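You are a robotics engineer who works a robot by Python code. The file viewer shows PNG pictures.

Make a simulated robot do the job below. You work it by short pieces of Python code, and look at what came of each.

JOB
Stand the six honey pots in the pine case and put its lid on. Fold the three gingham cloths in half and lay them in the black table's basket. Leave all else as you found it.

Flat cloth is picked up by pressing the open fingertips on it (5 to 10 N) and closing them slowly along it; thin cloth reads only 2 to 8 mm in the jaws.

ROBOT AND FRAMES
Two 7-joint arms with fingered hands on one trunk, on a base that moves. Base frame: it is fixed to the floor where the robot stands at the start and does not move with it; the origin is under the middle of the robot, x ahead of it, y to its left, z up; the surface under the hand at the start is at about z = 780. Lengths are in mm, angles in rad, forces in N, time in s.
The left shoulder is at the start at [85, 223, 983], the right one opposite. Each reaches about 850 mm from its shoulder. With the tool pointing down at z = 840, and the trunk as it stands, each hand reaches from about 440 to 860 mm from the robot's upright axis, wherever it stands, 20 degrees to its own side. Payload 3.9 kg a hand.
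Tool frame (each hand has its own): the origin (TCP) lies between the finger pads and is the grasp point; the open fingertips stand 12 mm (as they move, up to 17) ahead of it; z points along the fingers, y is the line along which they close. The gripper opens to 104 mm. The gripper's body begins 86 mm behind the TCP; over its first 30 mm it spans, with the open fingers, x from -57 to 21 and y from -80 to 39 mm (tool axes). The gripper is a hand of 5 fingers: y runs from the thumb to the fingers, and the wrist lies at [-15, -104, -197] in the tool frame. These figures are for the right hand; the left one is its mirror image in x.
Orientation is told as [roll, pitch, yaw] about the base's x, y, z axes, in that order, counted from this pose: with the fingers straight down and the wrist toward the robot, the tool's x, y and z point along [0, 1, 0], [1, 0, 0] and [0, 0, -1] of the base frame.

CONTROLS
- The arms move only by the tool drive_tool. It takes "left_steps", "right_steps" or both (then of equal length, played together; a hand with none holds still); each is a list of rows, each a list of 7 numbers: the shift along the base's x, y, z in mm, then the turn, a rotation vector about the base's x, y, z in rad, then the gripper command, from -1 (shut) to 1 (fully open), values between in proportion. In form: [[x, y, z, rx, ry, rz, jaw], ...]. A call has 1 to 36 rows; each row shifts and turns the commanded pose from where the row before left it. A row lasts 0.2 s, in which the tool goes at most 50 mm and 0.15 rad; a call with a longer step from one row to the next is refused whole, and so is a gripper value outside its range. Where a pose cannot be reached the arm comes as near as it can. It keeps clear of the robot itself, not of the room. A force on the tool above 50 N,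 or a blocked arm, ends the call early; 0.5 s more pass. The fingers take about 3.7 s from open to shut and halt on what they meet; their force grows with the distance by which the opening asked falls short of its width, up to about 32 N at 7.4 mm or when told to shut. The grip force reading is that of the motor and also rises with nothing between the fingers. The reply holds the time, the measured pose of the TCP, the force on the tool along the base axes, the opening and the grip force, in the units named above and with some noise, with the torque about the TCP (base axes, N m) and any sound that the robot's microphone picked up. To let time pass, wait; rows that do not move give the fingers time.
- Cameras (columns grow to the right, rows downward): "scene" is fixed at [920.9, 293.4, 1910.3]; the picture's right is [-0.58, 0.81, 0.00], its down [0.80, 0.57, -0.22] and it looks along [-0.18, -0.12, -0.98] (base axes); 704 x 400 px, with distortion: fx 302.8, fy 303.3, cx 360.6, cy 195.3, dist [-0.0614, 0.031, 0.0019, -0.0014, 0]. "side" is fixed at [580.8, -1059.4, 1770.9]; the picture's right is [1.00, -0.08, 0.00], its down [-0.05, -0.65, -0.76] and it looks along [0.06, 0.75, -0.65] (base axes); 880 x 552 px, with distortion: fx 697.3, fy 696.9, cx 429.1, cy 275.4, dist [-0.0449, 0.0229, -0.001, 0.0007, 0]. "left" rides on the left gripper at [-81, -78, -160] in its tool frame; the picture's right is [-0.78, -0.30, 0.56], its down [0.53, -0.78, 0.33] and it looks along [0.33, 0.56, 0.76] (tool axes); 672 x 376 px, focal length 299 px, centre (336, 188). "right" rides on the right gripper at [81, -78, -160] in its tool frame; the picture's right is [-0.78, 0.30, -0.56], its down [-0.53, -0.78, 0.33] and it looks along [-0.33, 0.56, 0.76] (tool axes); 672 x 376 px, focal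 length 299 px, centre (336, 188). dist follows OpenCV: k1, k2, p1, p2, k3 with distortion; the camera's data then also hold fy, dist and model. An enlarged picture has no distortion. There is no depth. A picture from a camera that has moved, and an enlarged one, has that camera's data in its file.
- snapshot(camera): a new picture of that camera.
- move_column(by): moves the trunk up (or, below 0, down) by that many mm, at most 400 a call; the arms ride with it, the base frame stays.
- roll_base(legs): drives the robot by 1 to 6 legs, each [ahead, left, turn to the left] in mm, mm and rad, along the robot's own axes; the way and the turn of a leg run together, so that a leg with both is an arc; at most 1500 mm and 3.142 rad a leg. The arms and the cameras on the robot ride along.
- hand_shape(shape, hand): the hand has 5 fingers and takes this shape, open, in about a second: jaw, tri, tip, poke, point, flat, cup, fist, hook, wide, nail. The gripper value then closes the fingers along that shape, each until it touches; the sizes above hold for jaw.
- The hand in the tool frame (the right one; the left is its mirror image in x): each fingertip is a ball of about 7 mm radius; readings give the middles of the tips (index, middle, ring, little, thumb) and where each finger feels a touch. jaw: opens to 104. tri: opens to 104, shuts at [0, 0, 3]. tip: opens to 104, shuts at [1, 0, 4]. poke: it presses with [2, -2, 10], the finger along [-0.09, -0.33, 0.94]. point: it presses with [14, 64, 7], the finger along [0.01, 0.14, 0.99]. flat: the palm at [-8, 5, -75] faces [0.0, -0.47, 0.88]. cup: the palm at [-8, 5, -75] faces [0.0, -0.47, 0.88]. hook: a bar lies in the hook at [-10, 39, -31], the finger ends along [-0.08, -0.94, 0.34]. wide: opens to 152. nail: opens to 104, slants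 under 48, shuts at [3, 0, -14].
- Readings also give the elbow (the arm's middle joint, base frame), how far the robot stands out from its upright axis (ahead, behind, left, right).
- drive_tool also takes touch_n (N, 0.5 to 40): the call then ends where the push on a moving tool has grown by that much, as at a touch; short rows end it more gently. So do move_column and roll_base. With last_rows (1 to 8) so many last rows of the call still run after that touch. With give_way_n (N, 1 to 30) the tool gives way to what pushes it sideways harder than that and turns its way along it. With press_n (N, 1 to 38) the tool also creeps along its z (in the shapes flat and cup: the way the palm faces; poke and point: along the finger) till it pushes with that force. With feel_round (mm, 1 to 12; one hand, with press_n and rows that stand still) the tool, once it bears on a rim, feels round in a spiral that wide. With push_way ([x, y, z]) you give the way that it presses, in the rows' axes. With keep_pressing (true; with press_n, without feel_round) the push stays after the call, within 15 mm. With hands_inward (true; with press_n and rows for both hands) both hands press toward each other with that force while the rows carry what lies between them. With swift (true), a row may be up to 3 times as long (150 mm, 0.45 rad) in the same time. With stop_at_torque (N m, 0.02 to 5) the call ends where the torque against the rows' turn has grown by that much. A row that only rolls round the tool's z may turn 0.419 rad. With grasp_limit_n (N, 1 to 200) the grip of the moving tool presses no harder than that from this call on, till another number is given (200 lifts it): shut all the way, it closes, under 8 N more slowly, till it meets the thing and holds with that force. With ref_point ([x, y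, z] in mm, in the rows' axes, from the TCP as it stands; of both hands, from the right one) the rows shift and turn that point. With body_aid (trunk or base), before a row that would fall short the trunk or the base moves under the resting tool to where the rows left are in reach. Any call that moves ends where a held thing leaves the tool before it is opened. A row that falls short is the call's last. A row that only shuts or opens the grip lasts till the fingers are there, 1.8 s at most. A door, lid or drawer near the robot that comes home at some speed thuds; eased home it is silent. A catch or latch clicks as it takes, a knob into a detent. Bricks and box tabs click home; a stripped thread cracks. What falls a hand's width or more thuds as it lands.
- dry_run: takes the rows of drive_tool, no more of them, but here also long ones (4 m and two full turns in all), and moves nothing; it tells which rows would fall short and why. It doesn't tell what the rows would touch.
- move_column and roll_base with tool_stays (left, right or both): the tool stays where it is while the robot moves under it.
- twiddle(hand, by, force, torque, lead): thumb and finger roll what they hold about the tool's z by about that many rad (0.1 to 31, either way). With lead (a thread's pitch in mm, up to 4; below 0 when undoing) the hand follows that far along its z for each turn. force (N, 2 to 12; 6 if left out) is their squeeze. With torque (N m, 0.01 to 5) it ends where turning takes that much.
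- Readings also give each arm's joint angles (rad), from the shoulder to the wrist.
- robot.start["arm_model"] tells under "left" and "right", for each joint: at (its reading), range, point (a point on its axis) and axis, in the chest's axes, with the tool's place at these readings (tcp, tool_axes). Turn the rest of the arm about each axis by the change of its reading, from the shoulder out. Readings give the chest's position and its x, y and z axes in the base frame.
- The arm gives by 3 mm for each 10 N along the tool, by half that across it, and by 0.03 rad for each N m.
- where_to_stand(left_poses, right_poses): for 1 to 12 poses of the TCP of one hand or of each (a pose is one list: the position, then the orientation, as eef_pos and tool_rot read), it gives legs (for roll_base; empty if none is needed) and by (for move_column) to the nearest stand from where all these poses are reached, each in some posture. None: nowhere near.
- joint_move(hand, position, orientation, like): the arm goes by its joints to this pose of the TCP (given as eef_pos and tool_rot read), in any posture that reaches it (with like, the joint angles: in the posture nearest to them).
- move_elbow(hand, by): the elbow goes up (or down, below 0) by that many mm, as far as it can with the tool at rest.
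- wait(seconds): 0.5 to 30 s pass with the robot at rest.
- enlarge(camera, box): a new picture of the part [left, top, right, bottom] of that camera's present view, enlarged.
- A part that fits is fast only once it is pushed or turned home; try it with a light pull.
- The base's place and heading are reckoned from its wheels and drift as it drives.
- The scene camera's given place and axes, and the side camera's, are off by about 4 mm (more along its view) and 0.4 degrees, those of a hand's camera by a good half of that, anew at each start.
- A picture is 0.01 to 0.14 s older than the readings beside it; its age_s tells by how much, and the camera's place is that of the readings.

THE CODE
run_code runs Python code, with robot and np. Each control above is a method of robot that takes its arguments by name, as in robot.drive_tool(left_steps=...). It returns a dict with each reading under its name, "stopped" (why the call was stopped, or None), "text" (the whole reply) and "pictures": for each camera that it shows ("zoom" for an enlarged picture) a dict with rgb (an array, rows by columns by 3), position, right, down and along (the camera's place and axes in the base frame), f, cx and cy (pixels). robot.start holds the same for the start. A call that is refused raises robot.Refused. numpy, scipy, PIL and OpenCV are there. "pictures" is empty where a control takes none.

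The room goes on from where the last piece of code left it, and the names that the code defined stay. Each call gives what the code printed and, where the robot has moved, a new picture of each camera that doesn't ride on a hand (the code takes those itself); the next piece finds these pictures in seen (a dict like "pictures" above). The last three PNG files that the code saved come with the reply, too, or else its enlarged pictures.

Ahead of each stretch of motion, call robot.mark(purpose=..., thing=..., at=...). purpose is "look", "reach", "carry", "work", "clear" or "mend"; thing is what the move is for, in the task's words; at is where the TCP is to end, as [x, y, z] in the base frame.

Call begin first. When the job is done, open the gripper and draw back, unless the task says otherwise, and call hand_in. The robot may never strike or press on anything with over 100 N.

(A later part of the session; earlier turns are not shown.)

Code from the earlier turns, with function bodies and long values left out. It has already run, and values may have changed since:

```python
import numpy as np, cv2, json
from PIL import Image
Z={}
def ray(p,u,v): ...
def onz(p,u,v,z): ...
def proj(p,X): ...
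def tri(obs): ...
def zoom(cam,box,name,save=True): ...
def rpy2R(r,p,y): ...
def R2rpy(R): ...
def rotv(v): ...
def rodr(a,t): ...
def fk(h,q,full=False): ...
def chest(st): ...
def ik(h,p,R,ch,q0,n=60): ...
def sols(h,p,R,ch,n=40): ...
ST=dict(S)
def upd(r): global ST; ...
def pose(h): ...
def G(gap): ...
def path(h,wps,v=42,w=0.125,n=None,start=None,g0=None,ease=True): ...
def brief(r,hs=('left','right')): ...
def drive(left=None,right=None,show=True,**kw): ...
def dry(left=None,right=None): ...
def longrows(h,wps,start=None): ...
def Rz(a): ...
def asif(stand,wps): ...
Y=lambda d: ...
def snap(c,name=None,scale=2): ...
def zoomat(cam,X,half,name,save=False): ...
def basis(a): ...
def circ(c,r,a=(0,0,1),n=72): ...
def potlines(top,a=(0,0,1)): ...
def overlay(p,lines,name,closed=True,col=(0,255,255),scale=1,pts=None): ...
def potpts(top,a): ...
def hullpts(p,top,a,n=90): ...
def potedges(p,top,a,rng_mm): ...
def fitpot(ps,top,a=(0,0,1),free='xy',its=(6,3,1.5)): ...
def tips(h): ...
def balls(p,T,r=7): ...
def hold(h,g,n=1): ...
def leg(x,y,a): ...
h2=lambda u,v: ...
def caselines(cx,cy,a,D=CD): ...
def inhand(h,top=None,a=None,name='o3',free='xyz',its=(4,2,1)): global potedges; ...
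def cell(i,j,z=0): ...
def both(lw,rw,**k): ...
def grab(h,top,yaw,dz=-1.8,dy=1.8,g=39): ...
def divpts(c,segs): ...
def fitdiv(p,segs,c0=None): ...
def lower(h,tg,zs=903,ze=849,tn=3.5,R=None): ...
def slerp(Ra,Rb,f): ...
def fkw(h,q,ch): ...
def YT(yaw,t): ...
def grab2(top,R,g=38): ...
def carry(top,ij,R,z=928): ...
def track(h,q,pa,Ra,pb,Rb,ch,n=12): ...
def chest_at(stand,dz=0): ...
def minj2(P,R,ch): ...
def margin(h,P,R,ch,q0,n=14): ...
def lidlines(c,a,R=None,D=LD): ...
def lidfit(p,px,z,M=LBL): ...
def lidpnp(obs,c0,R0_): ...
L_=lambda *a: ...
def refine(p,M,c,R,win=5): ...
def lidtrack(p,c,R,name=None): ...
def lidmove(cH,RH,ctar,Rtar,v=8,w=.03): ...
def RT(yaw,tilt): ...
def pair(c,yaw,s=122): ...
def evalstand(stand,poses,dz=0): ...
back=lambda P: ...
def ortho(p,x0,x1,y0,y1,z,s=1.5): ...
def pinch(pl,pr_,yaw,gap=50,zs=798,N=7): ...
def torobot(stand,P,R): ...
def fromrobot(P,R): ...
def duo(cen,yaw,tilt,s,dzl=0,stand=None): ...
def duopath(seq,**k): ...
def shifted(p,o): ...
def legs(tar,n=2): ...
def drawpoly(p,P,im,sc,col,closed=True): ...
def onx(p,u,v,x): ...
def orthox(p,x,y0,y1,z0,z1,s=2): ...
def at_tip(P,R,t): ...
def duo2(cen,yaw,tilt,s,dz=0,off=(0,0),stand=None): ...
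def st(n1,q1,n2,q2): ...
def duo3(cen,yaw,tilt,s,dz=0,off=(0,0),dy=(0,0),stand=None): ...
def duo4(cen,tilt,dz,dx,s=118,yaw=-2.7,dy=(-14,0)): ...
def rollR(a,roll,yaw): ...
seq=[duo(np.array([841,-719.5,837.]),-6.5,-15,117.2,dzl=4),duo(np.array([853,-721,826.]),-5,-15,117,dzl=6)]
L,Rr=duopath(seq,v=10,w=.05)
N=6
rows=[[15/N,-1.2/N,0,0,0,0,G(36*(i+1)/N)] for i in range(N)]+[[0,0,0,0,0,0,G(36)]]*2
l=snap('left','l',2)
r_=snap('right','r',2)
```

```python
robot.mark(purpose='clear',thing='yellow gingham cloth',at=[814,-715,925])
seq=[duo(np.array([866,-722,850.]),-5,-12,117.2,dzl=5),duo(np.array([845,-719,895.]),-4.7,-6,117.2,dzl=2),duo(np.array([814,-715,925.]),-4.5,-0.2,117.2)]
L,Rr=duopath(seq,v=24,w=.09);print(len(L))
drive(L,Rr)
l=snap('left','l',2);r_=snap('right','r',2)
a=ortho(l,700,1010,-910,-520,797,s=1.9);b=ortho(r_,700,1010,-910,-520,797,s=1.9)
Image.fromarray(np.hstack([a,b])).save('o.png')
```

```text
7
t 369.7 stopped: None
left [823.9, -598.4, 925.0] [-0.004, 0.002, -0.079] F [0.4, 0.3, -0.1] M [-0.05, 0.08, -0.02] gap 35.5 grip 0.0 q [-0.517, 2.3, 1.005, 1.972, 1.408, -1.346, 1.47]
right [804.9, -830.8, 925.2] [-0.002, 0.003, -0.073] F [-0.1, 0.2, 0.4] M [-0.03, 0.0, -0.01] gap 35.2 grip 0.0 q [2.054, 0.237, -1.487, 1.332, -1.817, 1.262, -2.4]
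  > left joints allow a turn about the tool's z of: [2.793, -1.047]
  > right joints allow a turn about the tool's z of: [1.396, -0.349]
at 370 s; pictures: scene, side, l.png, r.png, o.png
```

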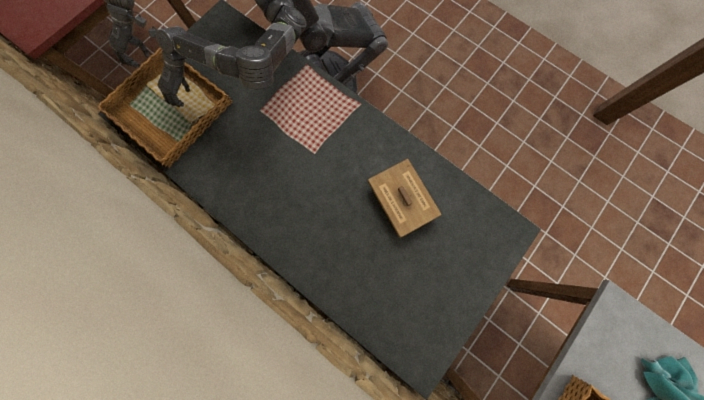

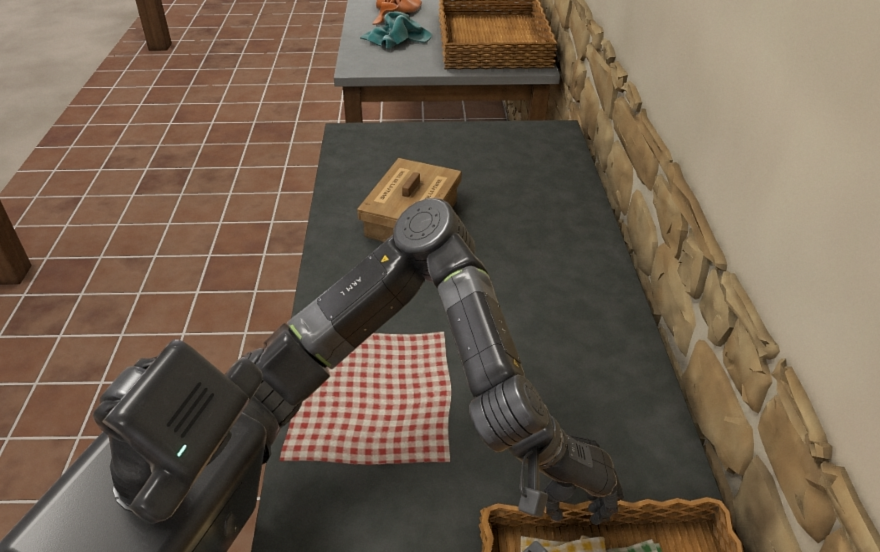

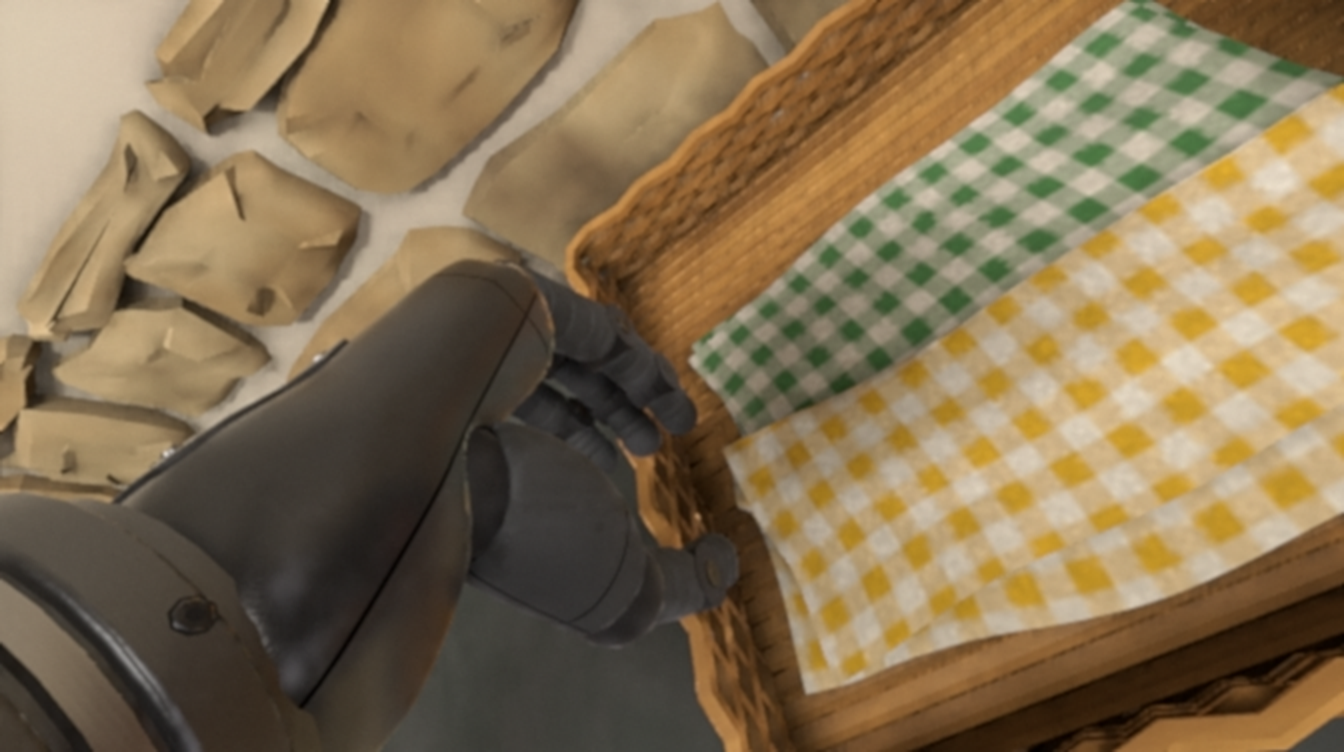

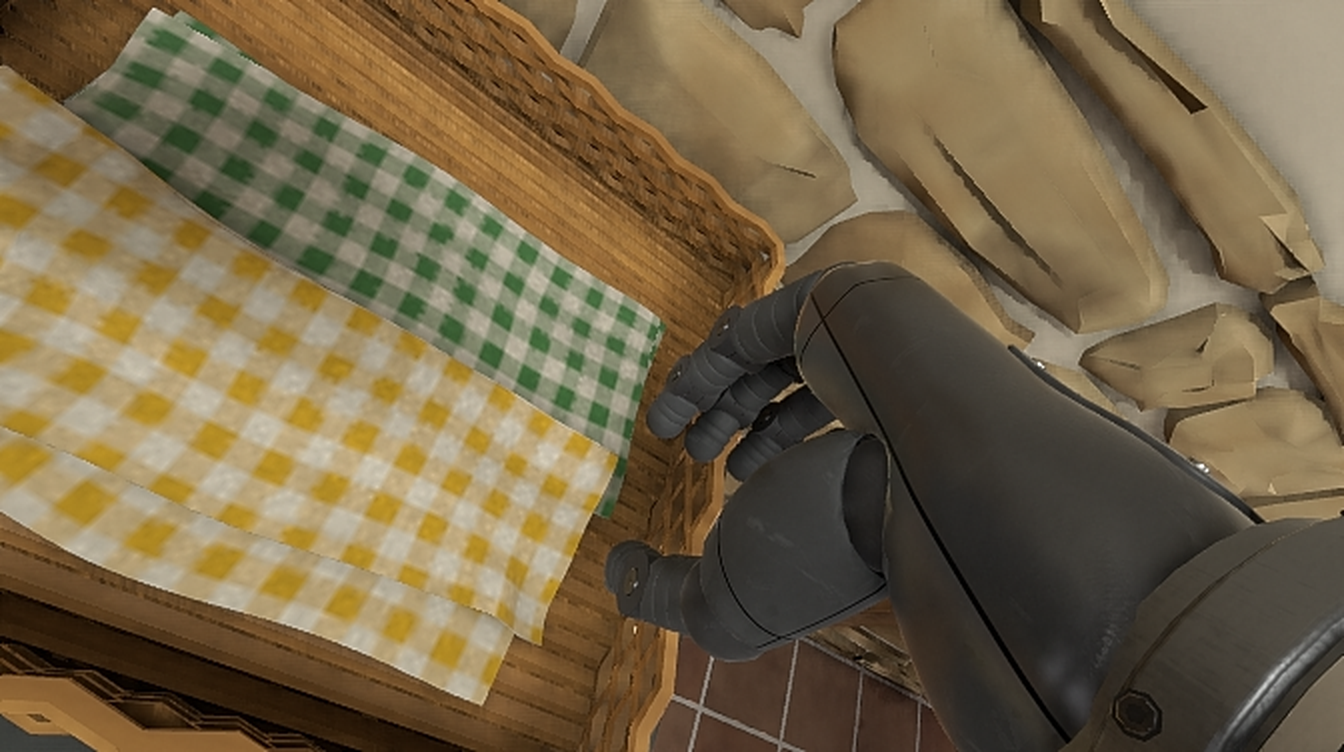

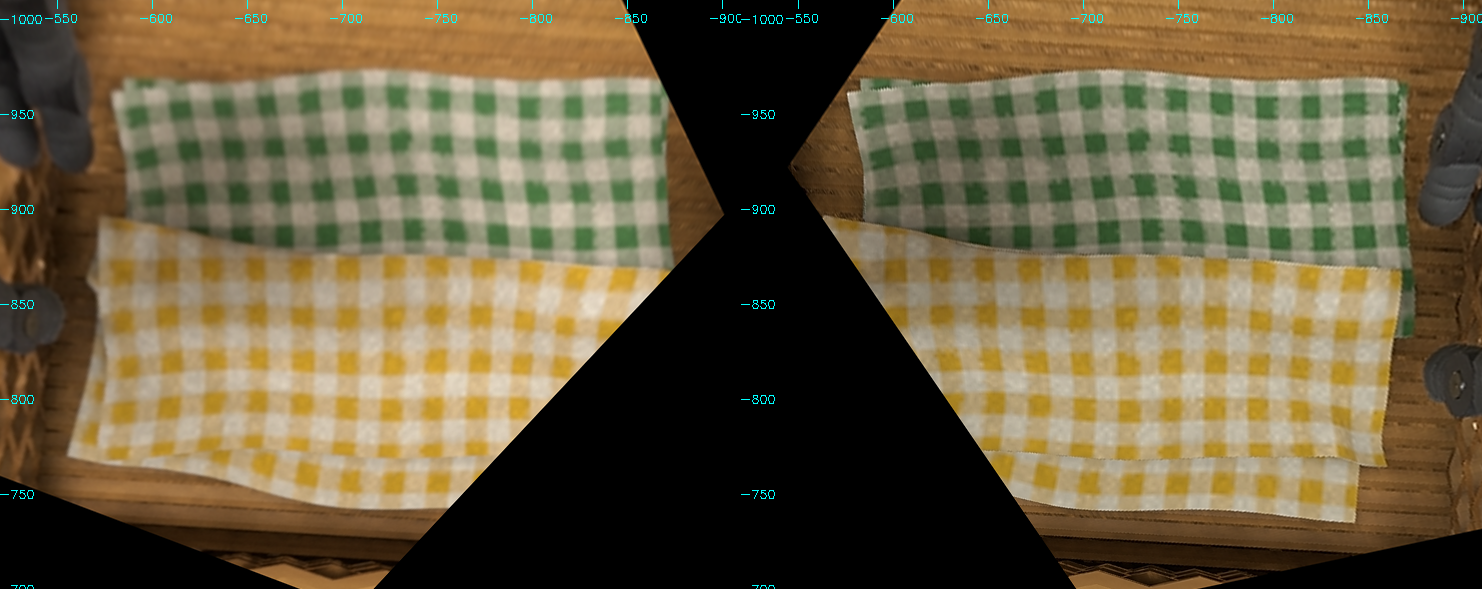

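```python
zoom('scene',[172,95,218,130],'b',True)
zoom('scene',[240,50,380,165],'c',False)
Image.fromarray(ortho(Z['c'],360,720,-430,-40,783,s=2.2)).save('o.png')
zoom('side',[270,320,470,480],'d',False)
Image.fromarray(ortho(Z['d'],360,720,-430,-40,783,s=2.2)).save('o2.png')
print(ST.get('text')[-900:] if isinstance(ST,dict) and 'text' in ST else ST.keys())
```

```text
5, 1.972, 1.408, -1.346, 1.47]
left_elbow: [656.0, -279.0, 1144.0]
right_eef_pos: [804.9, -830.8, 925.2]
right_tool_rot: [-0.002, 0.003, -0.073]
right_contact_force: [-0.1, 0.2, 0.4]
right_moment: [-0.03, 0.0, -0.01]
right_finger_gap: 35.2
right_grip_force: 0.0
right_shape: jaw
right_fingertips: [[5.6, 25.4, 4.6], [-10.7, 24.8, 3.8], [-28.1, 25.1, 0.4], [-43.1, 28.8, -11.5], [-0.2, -26.4, 3.0]]
right_joint angles: [2.054, 0.237, -1.487, 1.332, -1.817, 1.262, -2.4]
right_elbow: [444.0, -1000.0, 1060.0]
left joints allow a turn about the tool's z of: [2.793, -1.047]
right joints allow a turn about the tool's z of: [1.396, -0.349]
trunk travel left (down, up): [-120.0, 271.0]
robot x, y, heading: [219.7, -565.8, -0.483]
stands out: [710.0, 440.0, 540.0, 340.0]
chest position: [266.5, -587.0, 1004.4]
chest axes: [[0.8554, -0.4467, -0.2621], [0.4622, 0.8868, -0.003], [0.2337, -0.1186, 0.965]]
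at 370 s; pictures: b.png, o.png, o2.png
```

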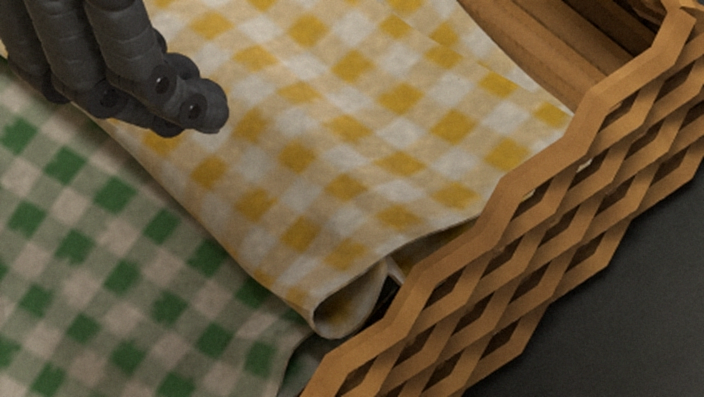

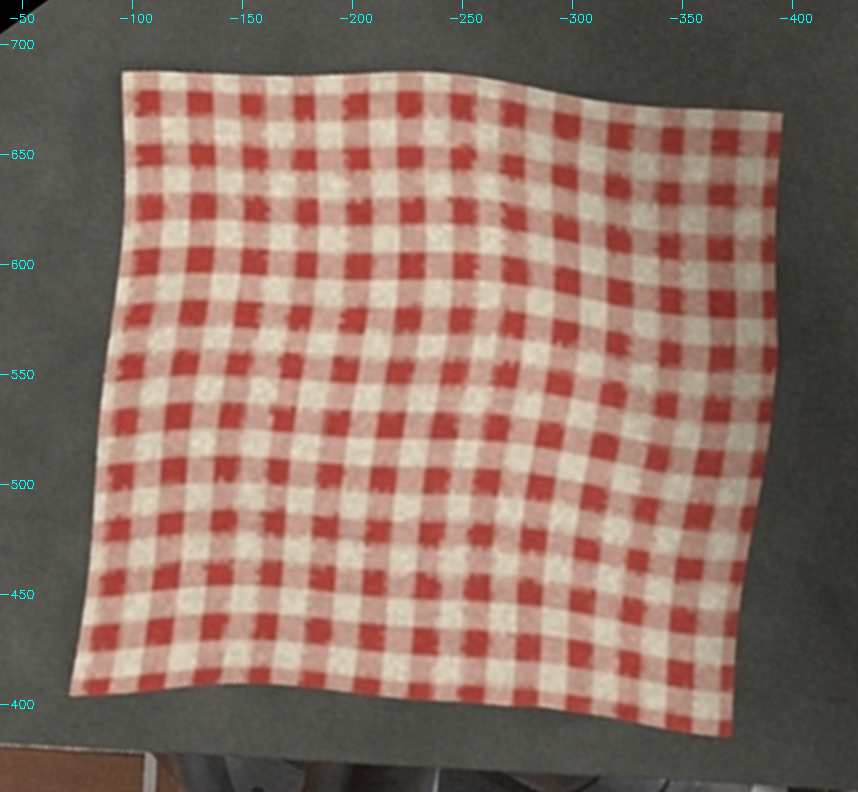

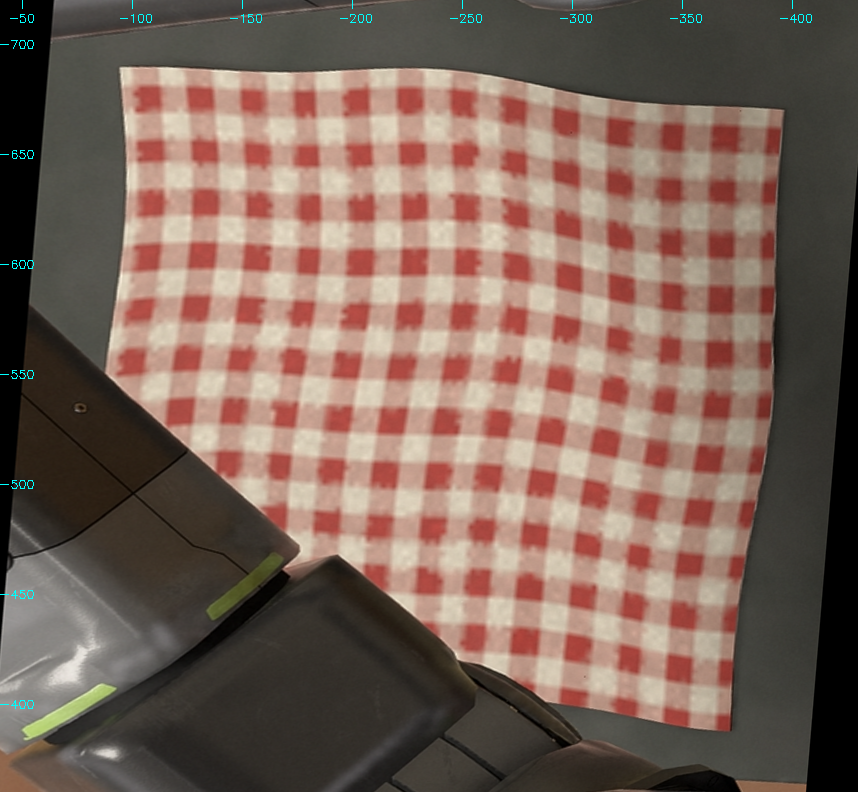

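```python
robot.mark(purpose='reach',thing='red gingham cloth',at=[540,-247,800])
r=upd(robot.roll_base(legs=[leg(-52,-98,-0.483)]));brief(r);print(ST['robot x, y, heading'])
l=snap('left','l',2);r_=snap('right','r',2)
a=ortho(l,370,730,-440,-50,783,s=1.9);b=ortho(r_,370,730,-440,-50,783,s=1.9)
Image.fromarray(np.hstack([a,b])).save('o.png')
```

```text
t 373.3 stopped: None
left [545.4, -122.5, 925.3] [-0.004, 0.002, -0.079] F [0.5, 0.3, -0.1] M [-0.04, 0.09, -0.02] gap 35.5 grip 0.0 q [-0.52, 2.297, 1.004, 1.969, 1.407, -1.34, 1.464]
right [526.6, -355.5, 925.8] [-0.002, 0.003, -0.073] F [0.0, 0.3, 0.1] M [-0.05, -0.01, -0.02] gap 35.2 grip 0.0 q [2.053, 0.23, -1.489, 1.321, -1.817, 1.26, -2.403]
[-56.3, -88.4, -0.479]
at 373 s; pictures: scene, side, l.png, r.png, o.png
```

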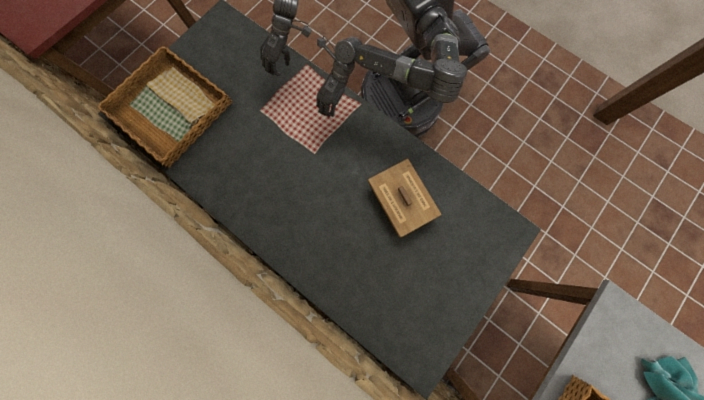

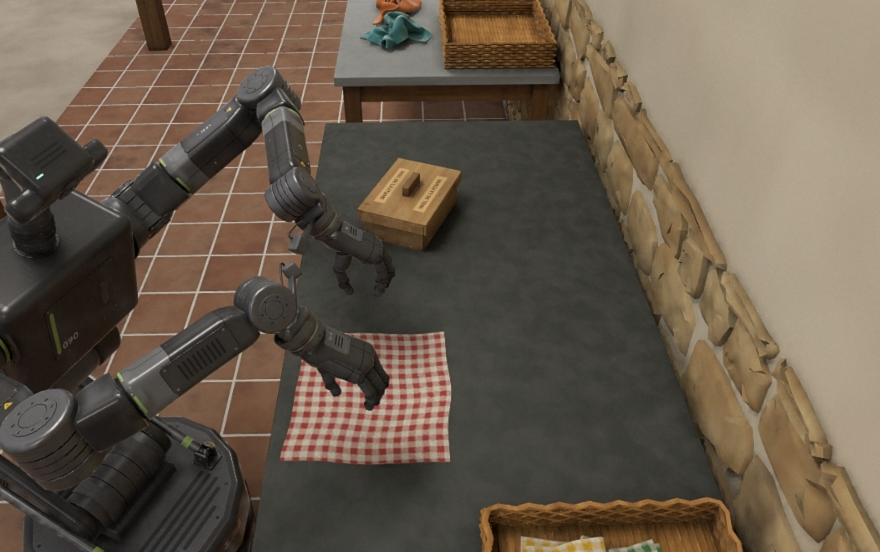

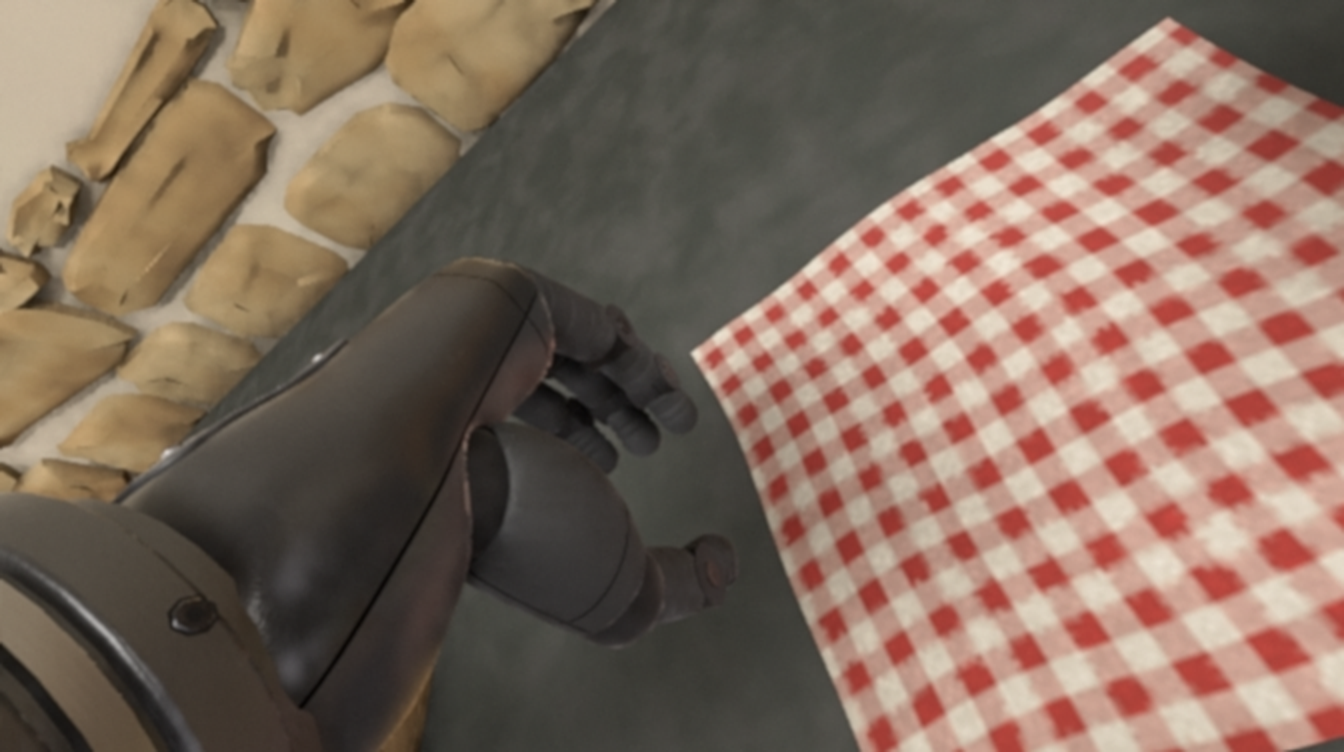

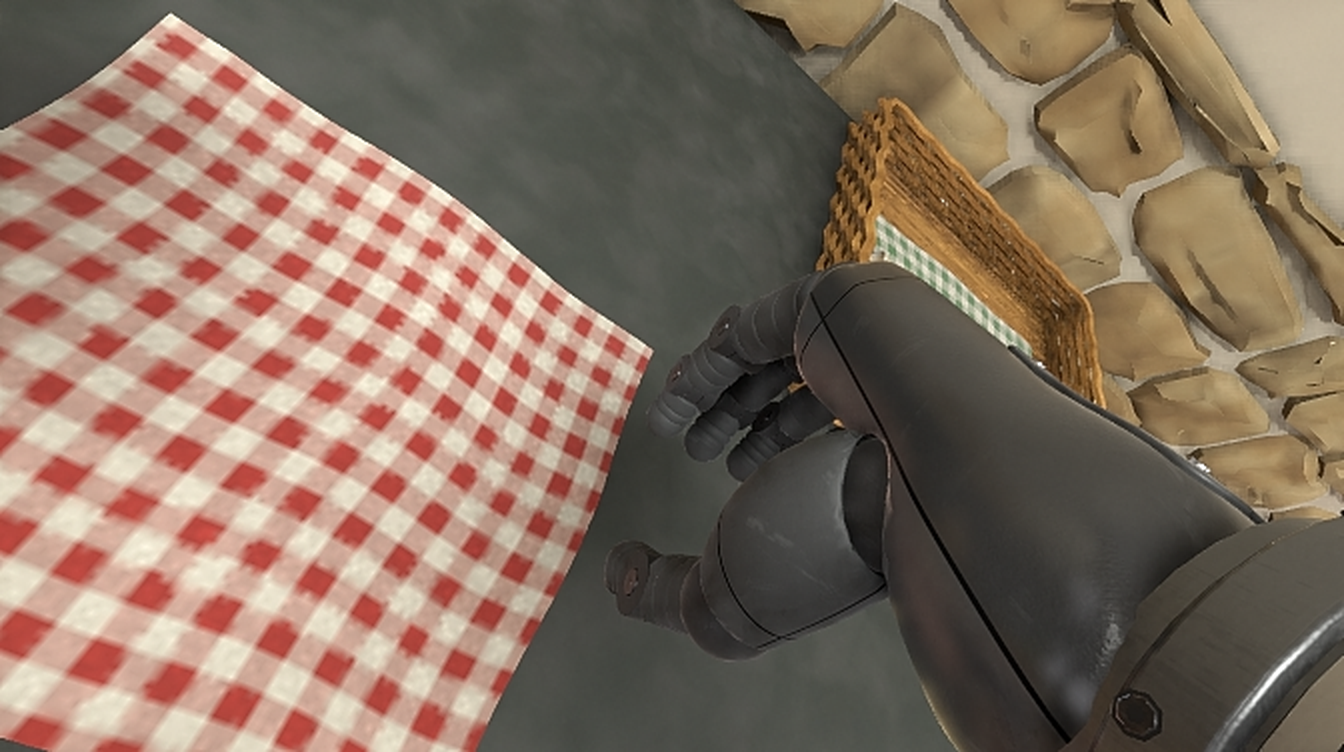

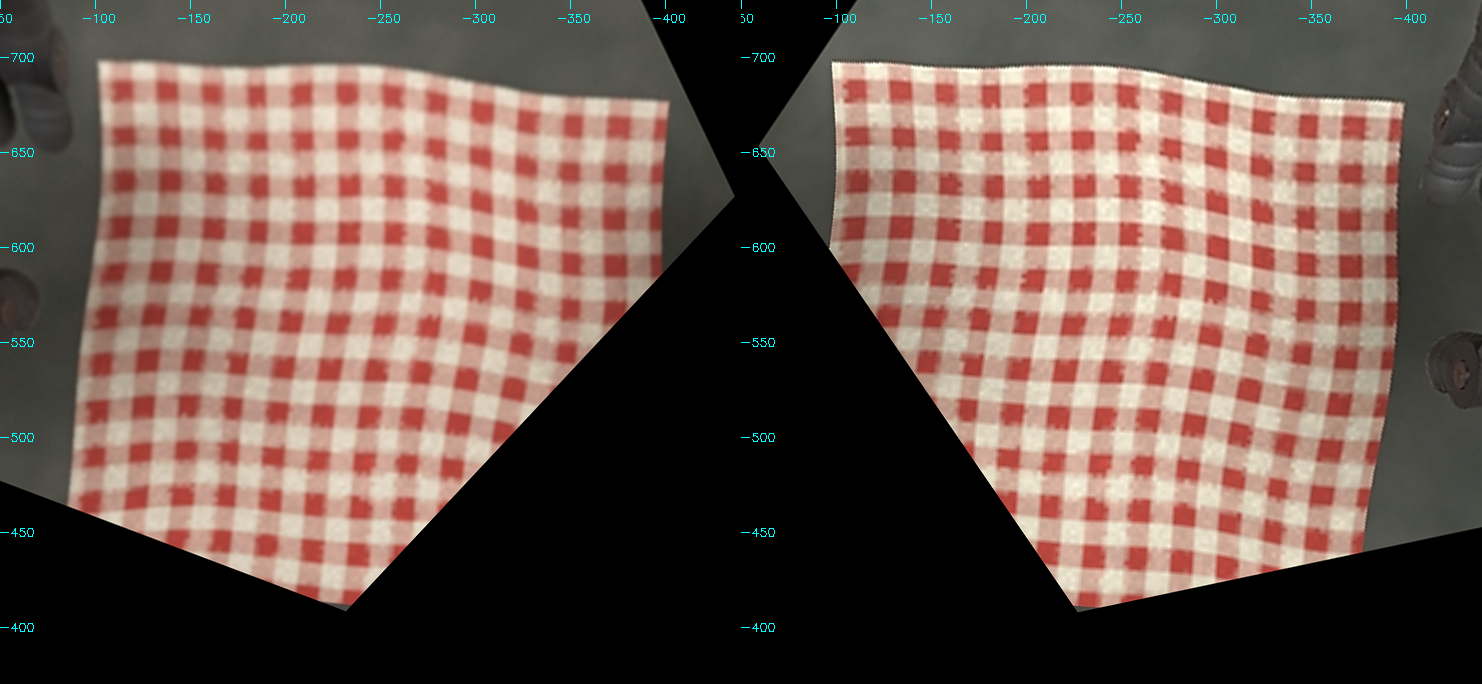

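```python
robot.mark(purpose='reach',thing='red gingham cloth',at=[550,-244,793])
def wg(d,g): return tuple((a[0],a[1],g) for a in d)
seq=[wg(duo(np.array([547,-243,850.]),-5,-0.2,117.3),G(40)),wg(duo(np.array([549.7,-244,798.]),-5,-0.2,117.3),G(40))]
L,Rr=duopath(seq,v=28);print(len(L))
drive(L,Rr)
r=drive(hold('',G(40),6),hold('',G(40),6),press_n=4.5)
print(r['left_fingertips'],r['right_fingertips'])
l=snap('left','l',2);r_=snap('right','r',2)
zoom('scene',[250,55,370,160],'c',False)
Image.fromarray(ortho(Z['c'],360,720,-430,-40,783,s=2.2)).save('o.png')
```

```text
7
t 375.6 stopped: None
left [560.3, -128.3, 798.7] [-0.003, 0.005, -0.086] F [0.1, 0.4, 0.0] M [-0.06, 0.05, -0.01] gap 39.2 grip 0.1 q [-0.759, 2.318, 0.883, 1.995, 1.114, -1.162, 1.672]
right [539.5, -360.8, 797.5] [0.002, 0.002, -0.091] F [-0.1, -0.2, 0.3] M [0.03, 0.0, 0.02] gap 40.0 grip 0.2 q [1.861, 0.236, -1.604, 1.344, -2.004, 1.08, -2.3]
  > left joints allow a turn about the tool's z of: [2.793, -1.047]
  > right joints allow a turn about the tool's z of: [1.571, -0.349]
t 377.2 stopped: None
left [560.9, -128.4, 792.4] [-0.004, 0.0, -0.085] F [0.0, 1.4, 6.4] M [-0.02, 0.05, -0.01] gap 40.2 grip 0.1 q [-0.775, 2.323, 0.876, 1.99, 1.093, -1.15, 1.686]
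right [539.3, -360.8, 791.3] [0.002, 0.0, -0.089] F [0.0, 0.4, 5.9] M [-0.05, 0.1, -0.01] gap 40.5 grip 0.1 q [1.848, 0.234, -1.609, 1.339, -2.014, 1.068, -2.299]
  > left_mean force: [0.25, 0.59, 2.36]
  > right_mean force: [0.06, 0.2, 2.04]
  > left joints allow a turn about the tool's z of: [2.793, -1.047]
  > right joints allow a turn about the tool's z of: [1.571, -0.349]
[[-5.7, 25.7, 3.4], [10.5, 26.3, 4.4], [28.1, 26.2, 1.3], [42.9, 28.5, -12.2], [1.0, -27.5, 3.0]] [[6.4, 27.3, 4.0], [-12.2, 26.5, 3.8], [-26.9, 27.2, 0.1], [-42.9, 29.6, -12.2], [0.0, -28.0, 2.7]]
at 377 s; pictures: scene, side, l.png, r.png, o.png
```

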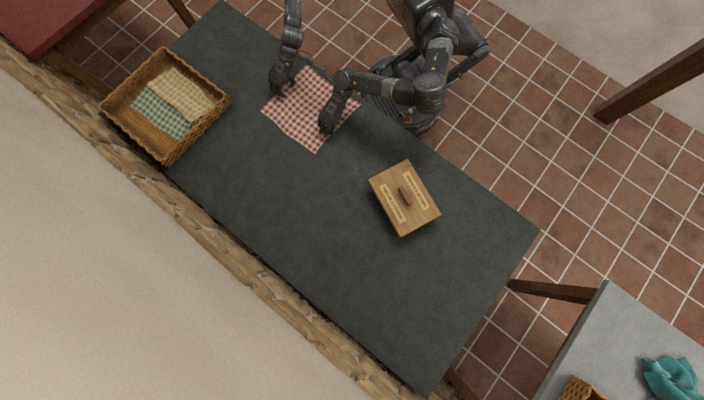

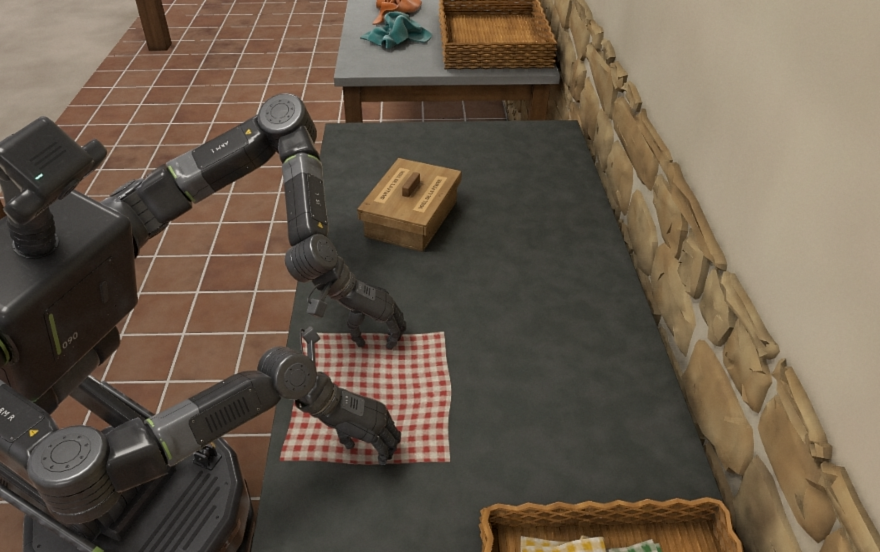

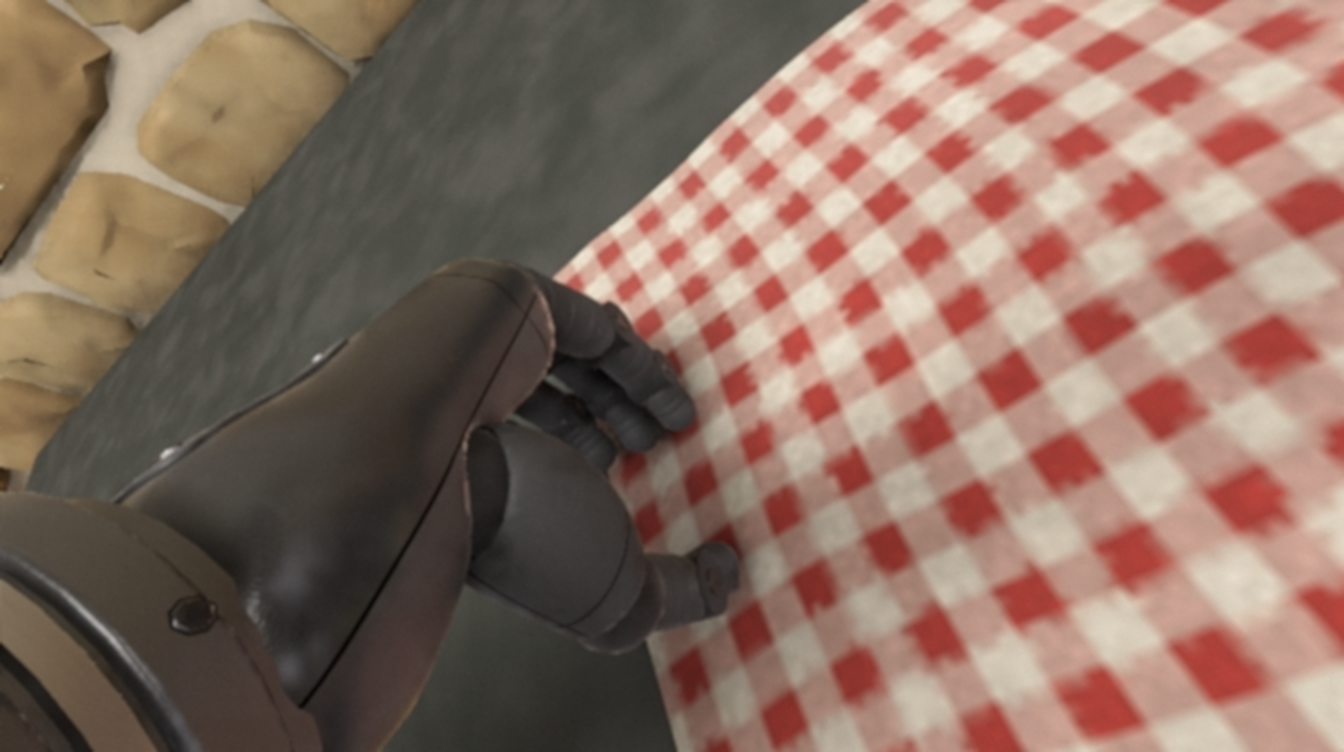

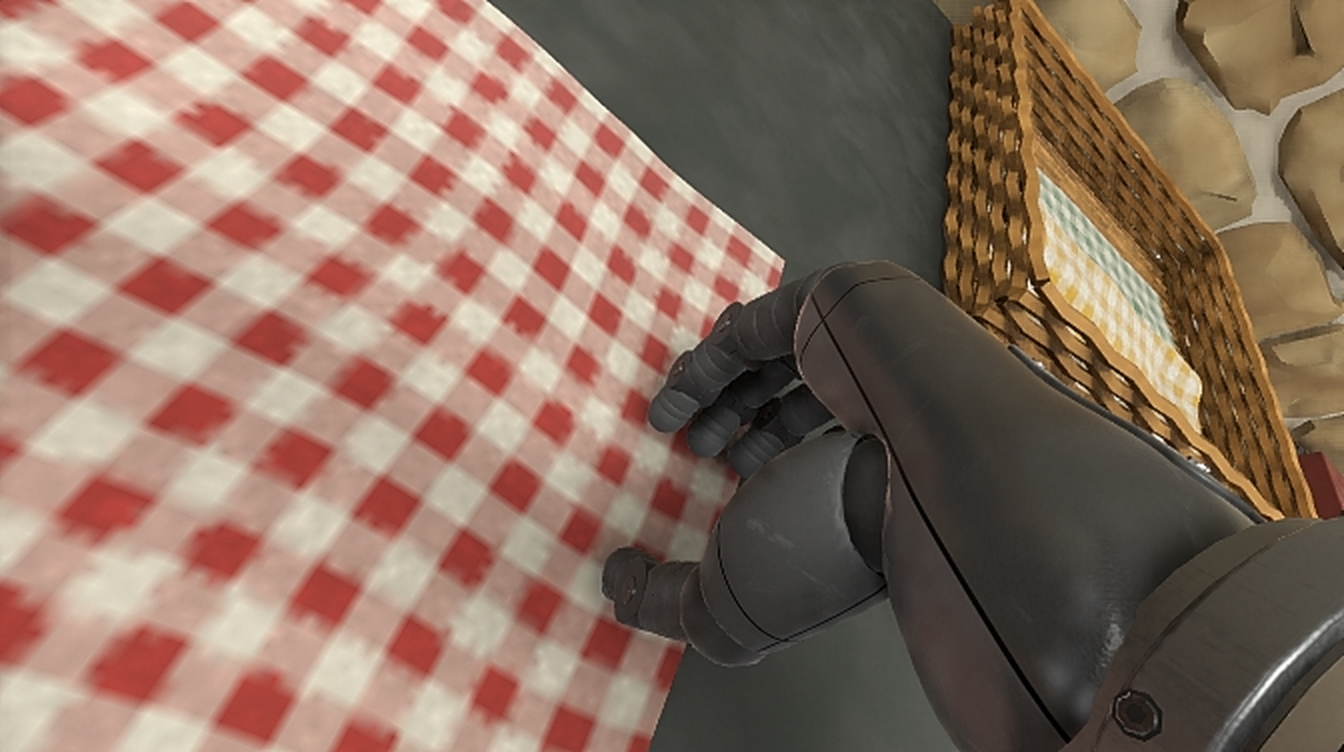

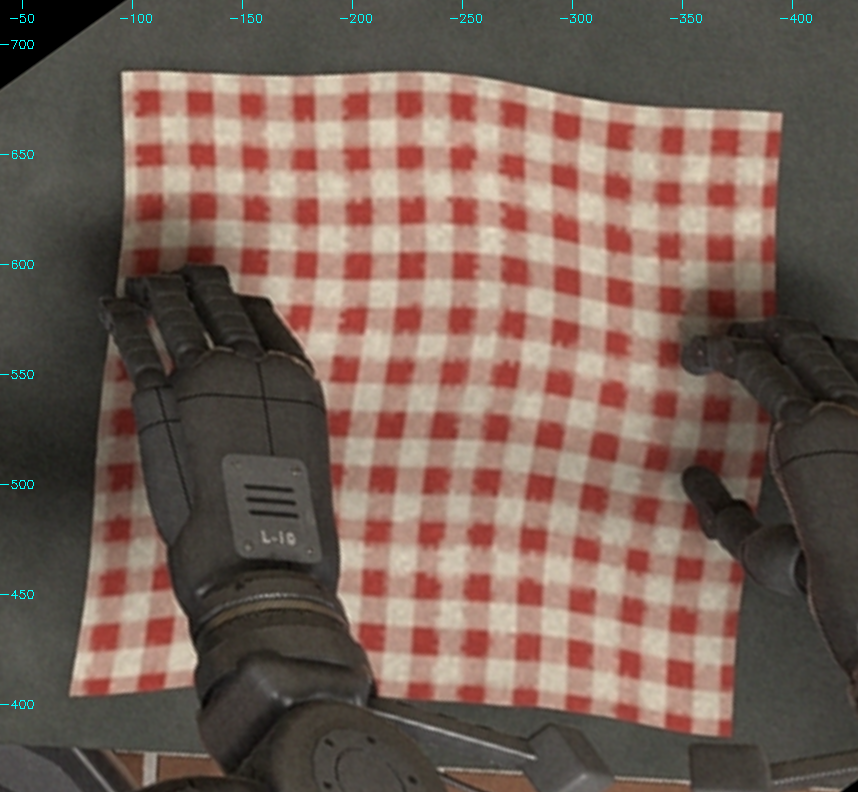

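```python
print([k for k in r if 'touch' in k or 'feel' in k], [ln for ln in r['text'].split('\n') if 'touch' in ln or 'feel' in ln])
robot.mark(purpose='work',thing='red gingham cloth',at=[573,-246,793])
u=np.array([np.cos(np.radians(-5)),np.sin(np.radians(-5))])
st=[2.8]*8+[1.5,0,0]
rows=[[s*u[0],s*u[1],0,0,0,0,-1] for s in st]
r=drive(rows,rows,press_n=4.5)
print(r['left_fingertips'],r['right_fingertips'])
l=snap('left','l',2);r_=snap('right','r',2)
zoom('scene',[250,55,370,160],'c',False)
Image.fromarray(ortho(Z['c'],360,720,-430,-40,783,s=2.2)).save('o.png')
```

```text
[] []
t 379.9 stopped: None
left [583.8, -129.3, 791.5] [-0.003, 0.004, -0.086] F [-0.2, -0.1, 1.5] M [-0.01, 0.06, 0.01] gap 0.0 grip 32.4 q [-0.789, 2.335, 0.873, 1.906, 1.119, -1.108, 1.621]
right [563.1, -362.1, 792.8] [0.003, 0.002, -0.091] F [-2.1, 0.7, 5.1] M [0.0, -0.02, -0.01] gap 0.0 grip 31.7 q [1.845, 0.168, -1.599, 1.201, -1.977, 1.047, -2.379]
  > left_mean force: [-0.56, 0.07, 1.98]
  > right_mean force: [-1.29, 0.48, 5.01]
  > left joints allow a turn about the tool's z of: [2.618, -1.047]
  > right joints allow a turn about the tool's z of: [1.396, -0.349]
[[-6.3, -0.6, 2.4], [10.4, -3.1, 2.3], [27.3, 0.0, 0.4], [41.7, 2.4, -12.2], [0.9, -3.3, 0.0]] [[6.8, -2.1, 2.1], [-11.1, -3.4, 1.2], [-28.8, -0.3, 0.3], [-43.0, 1.7, -11.5], [0.8, -12.4, 2.2]]
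at 380 s; pictures: scene, side, l.png, r.png, o.png
```

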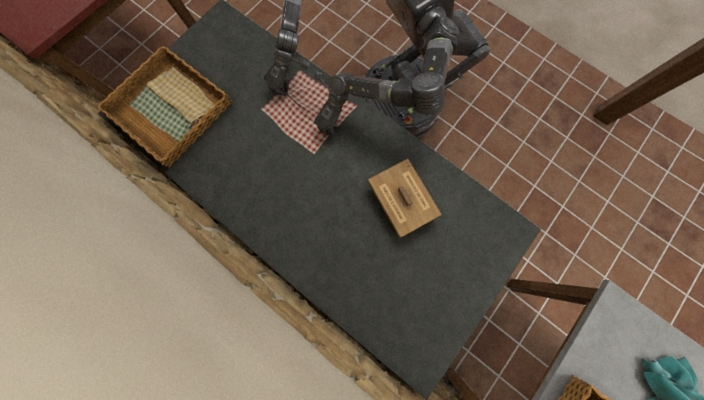

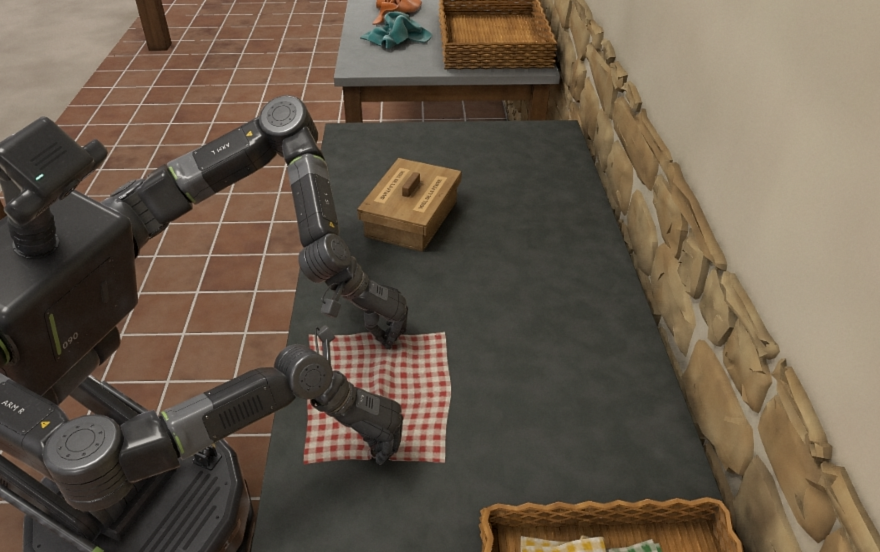

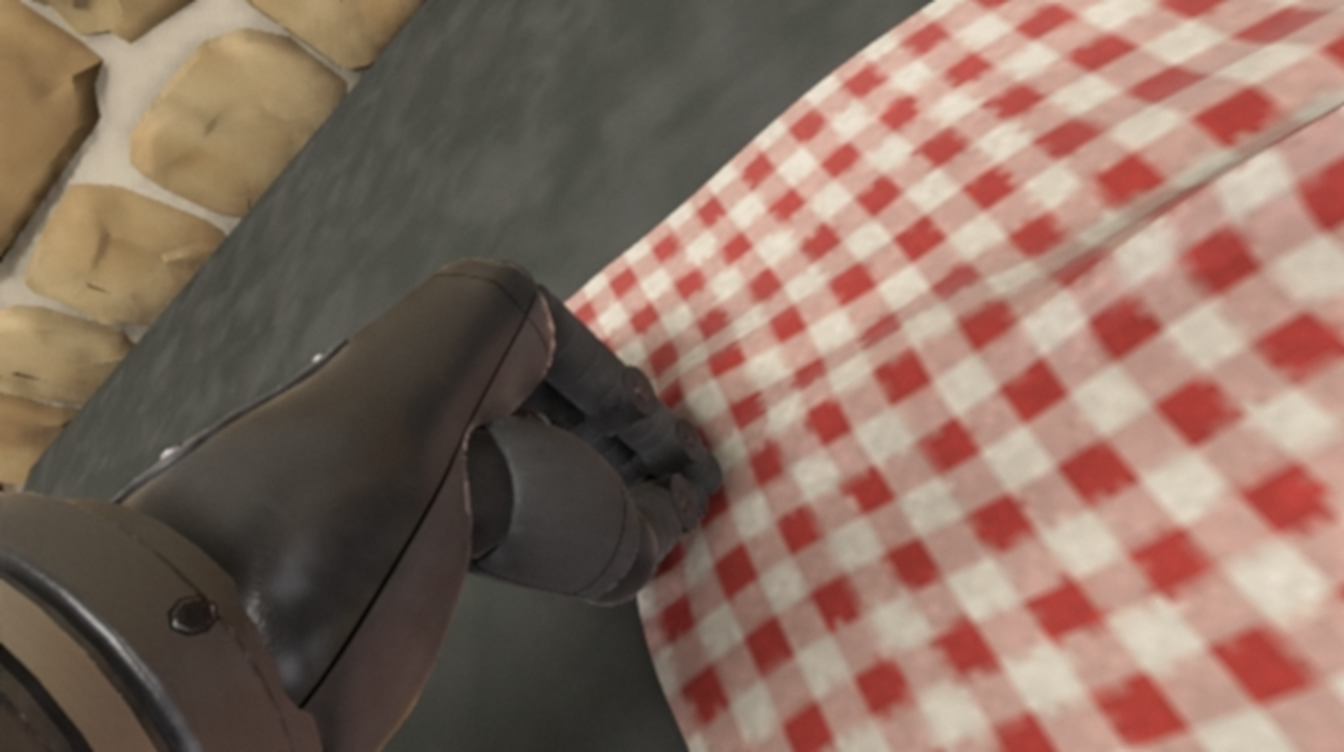

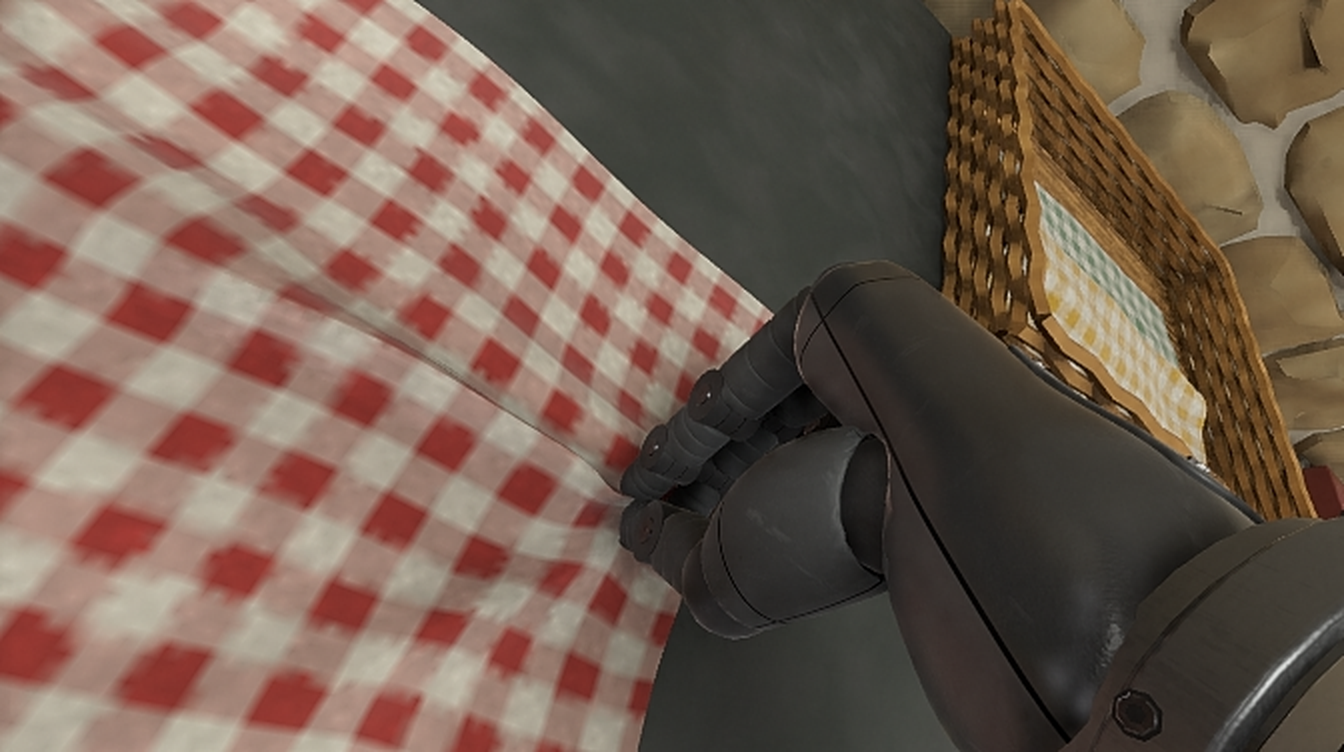

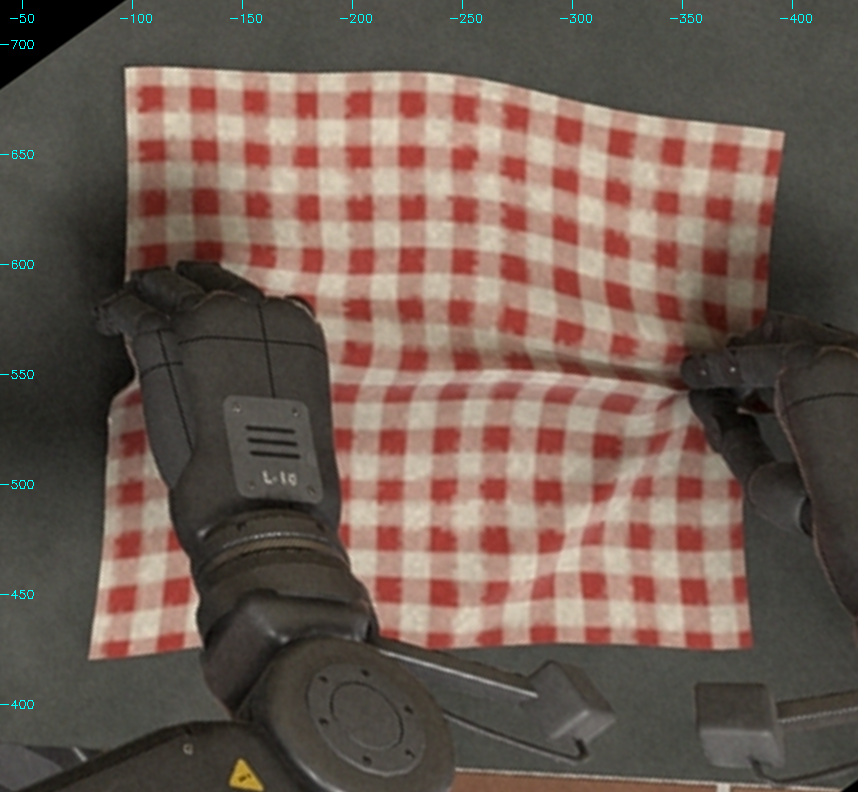

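```python
zoom('side',[335,305,435,368],'b',True)
zoom('scene',[315,100,355,135],'d',True)
Image.fromarray(ortho(l,480,720,-260,-60,783,s=3.3)).save('o.png')
```

```text
at 380 s; pictures: b.png, d.png, o.png
```

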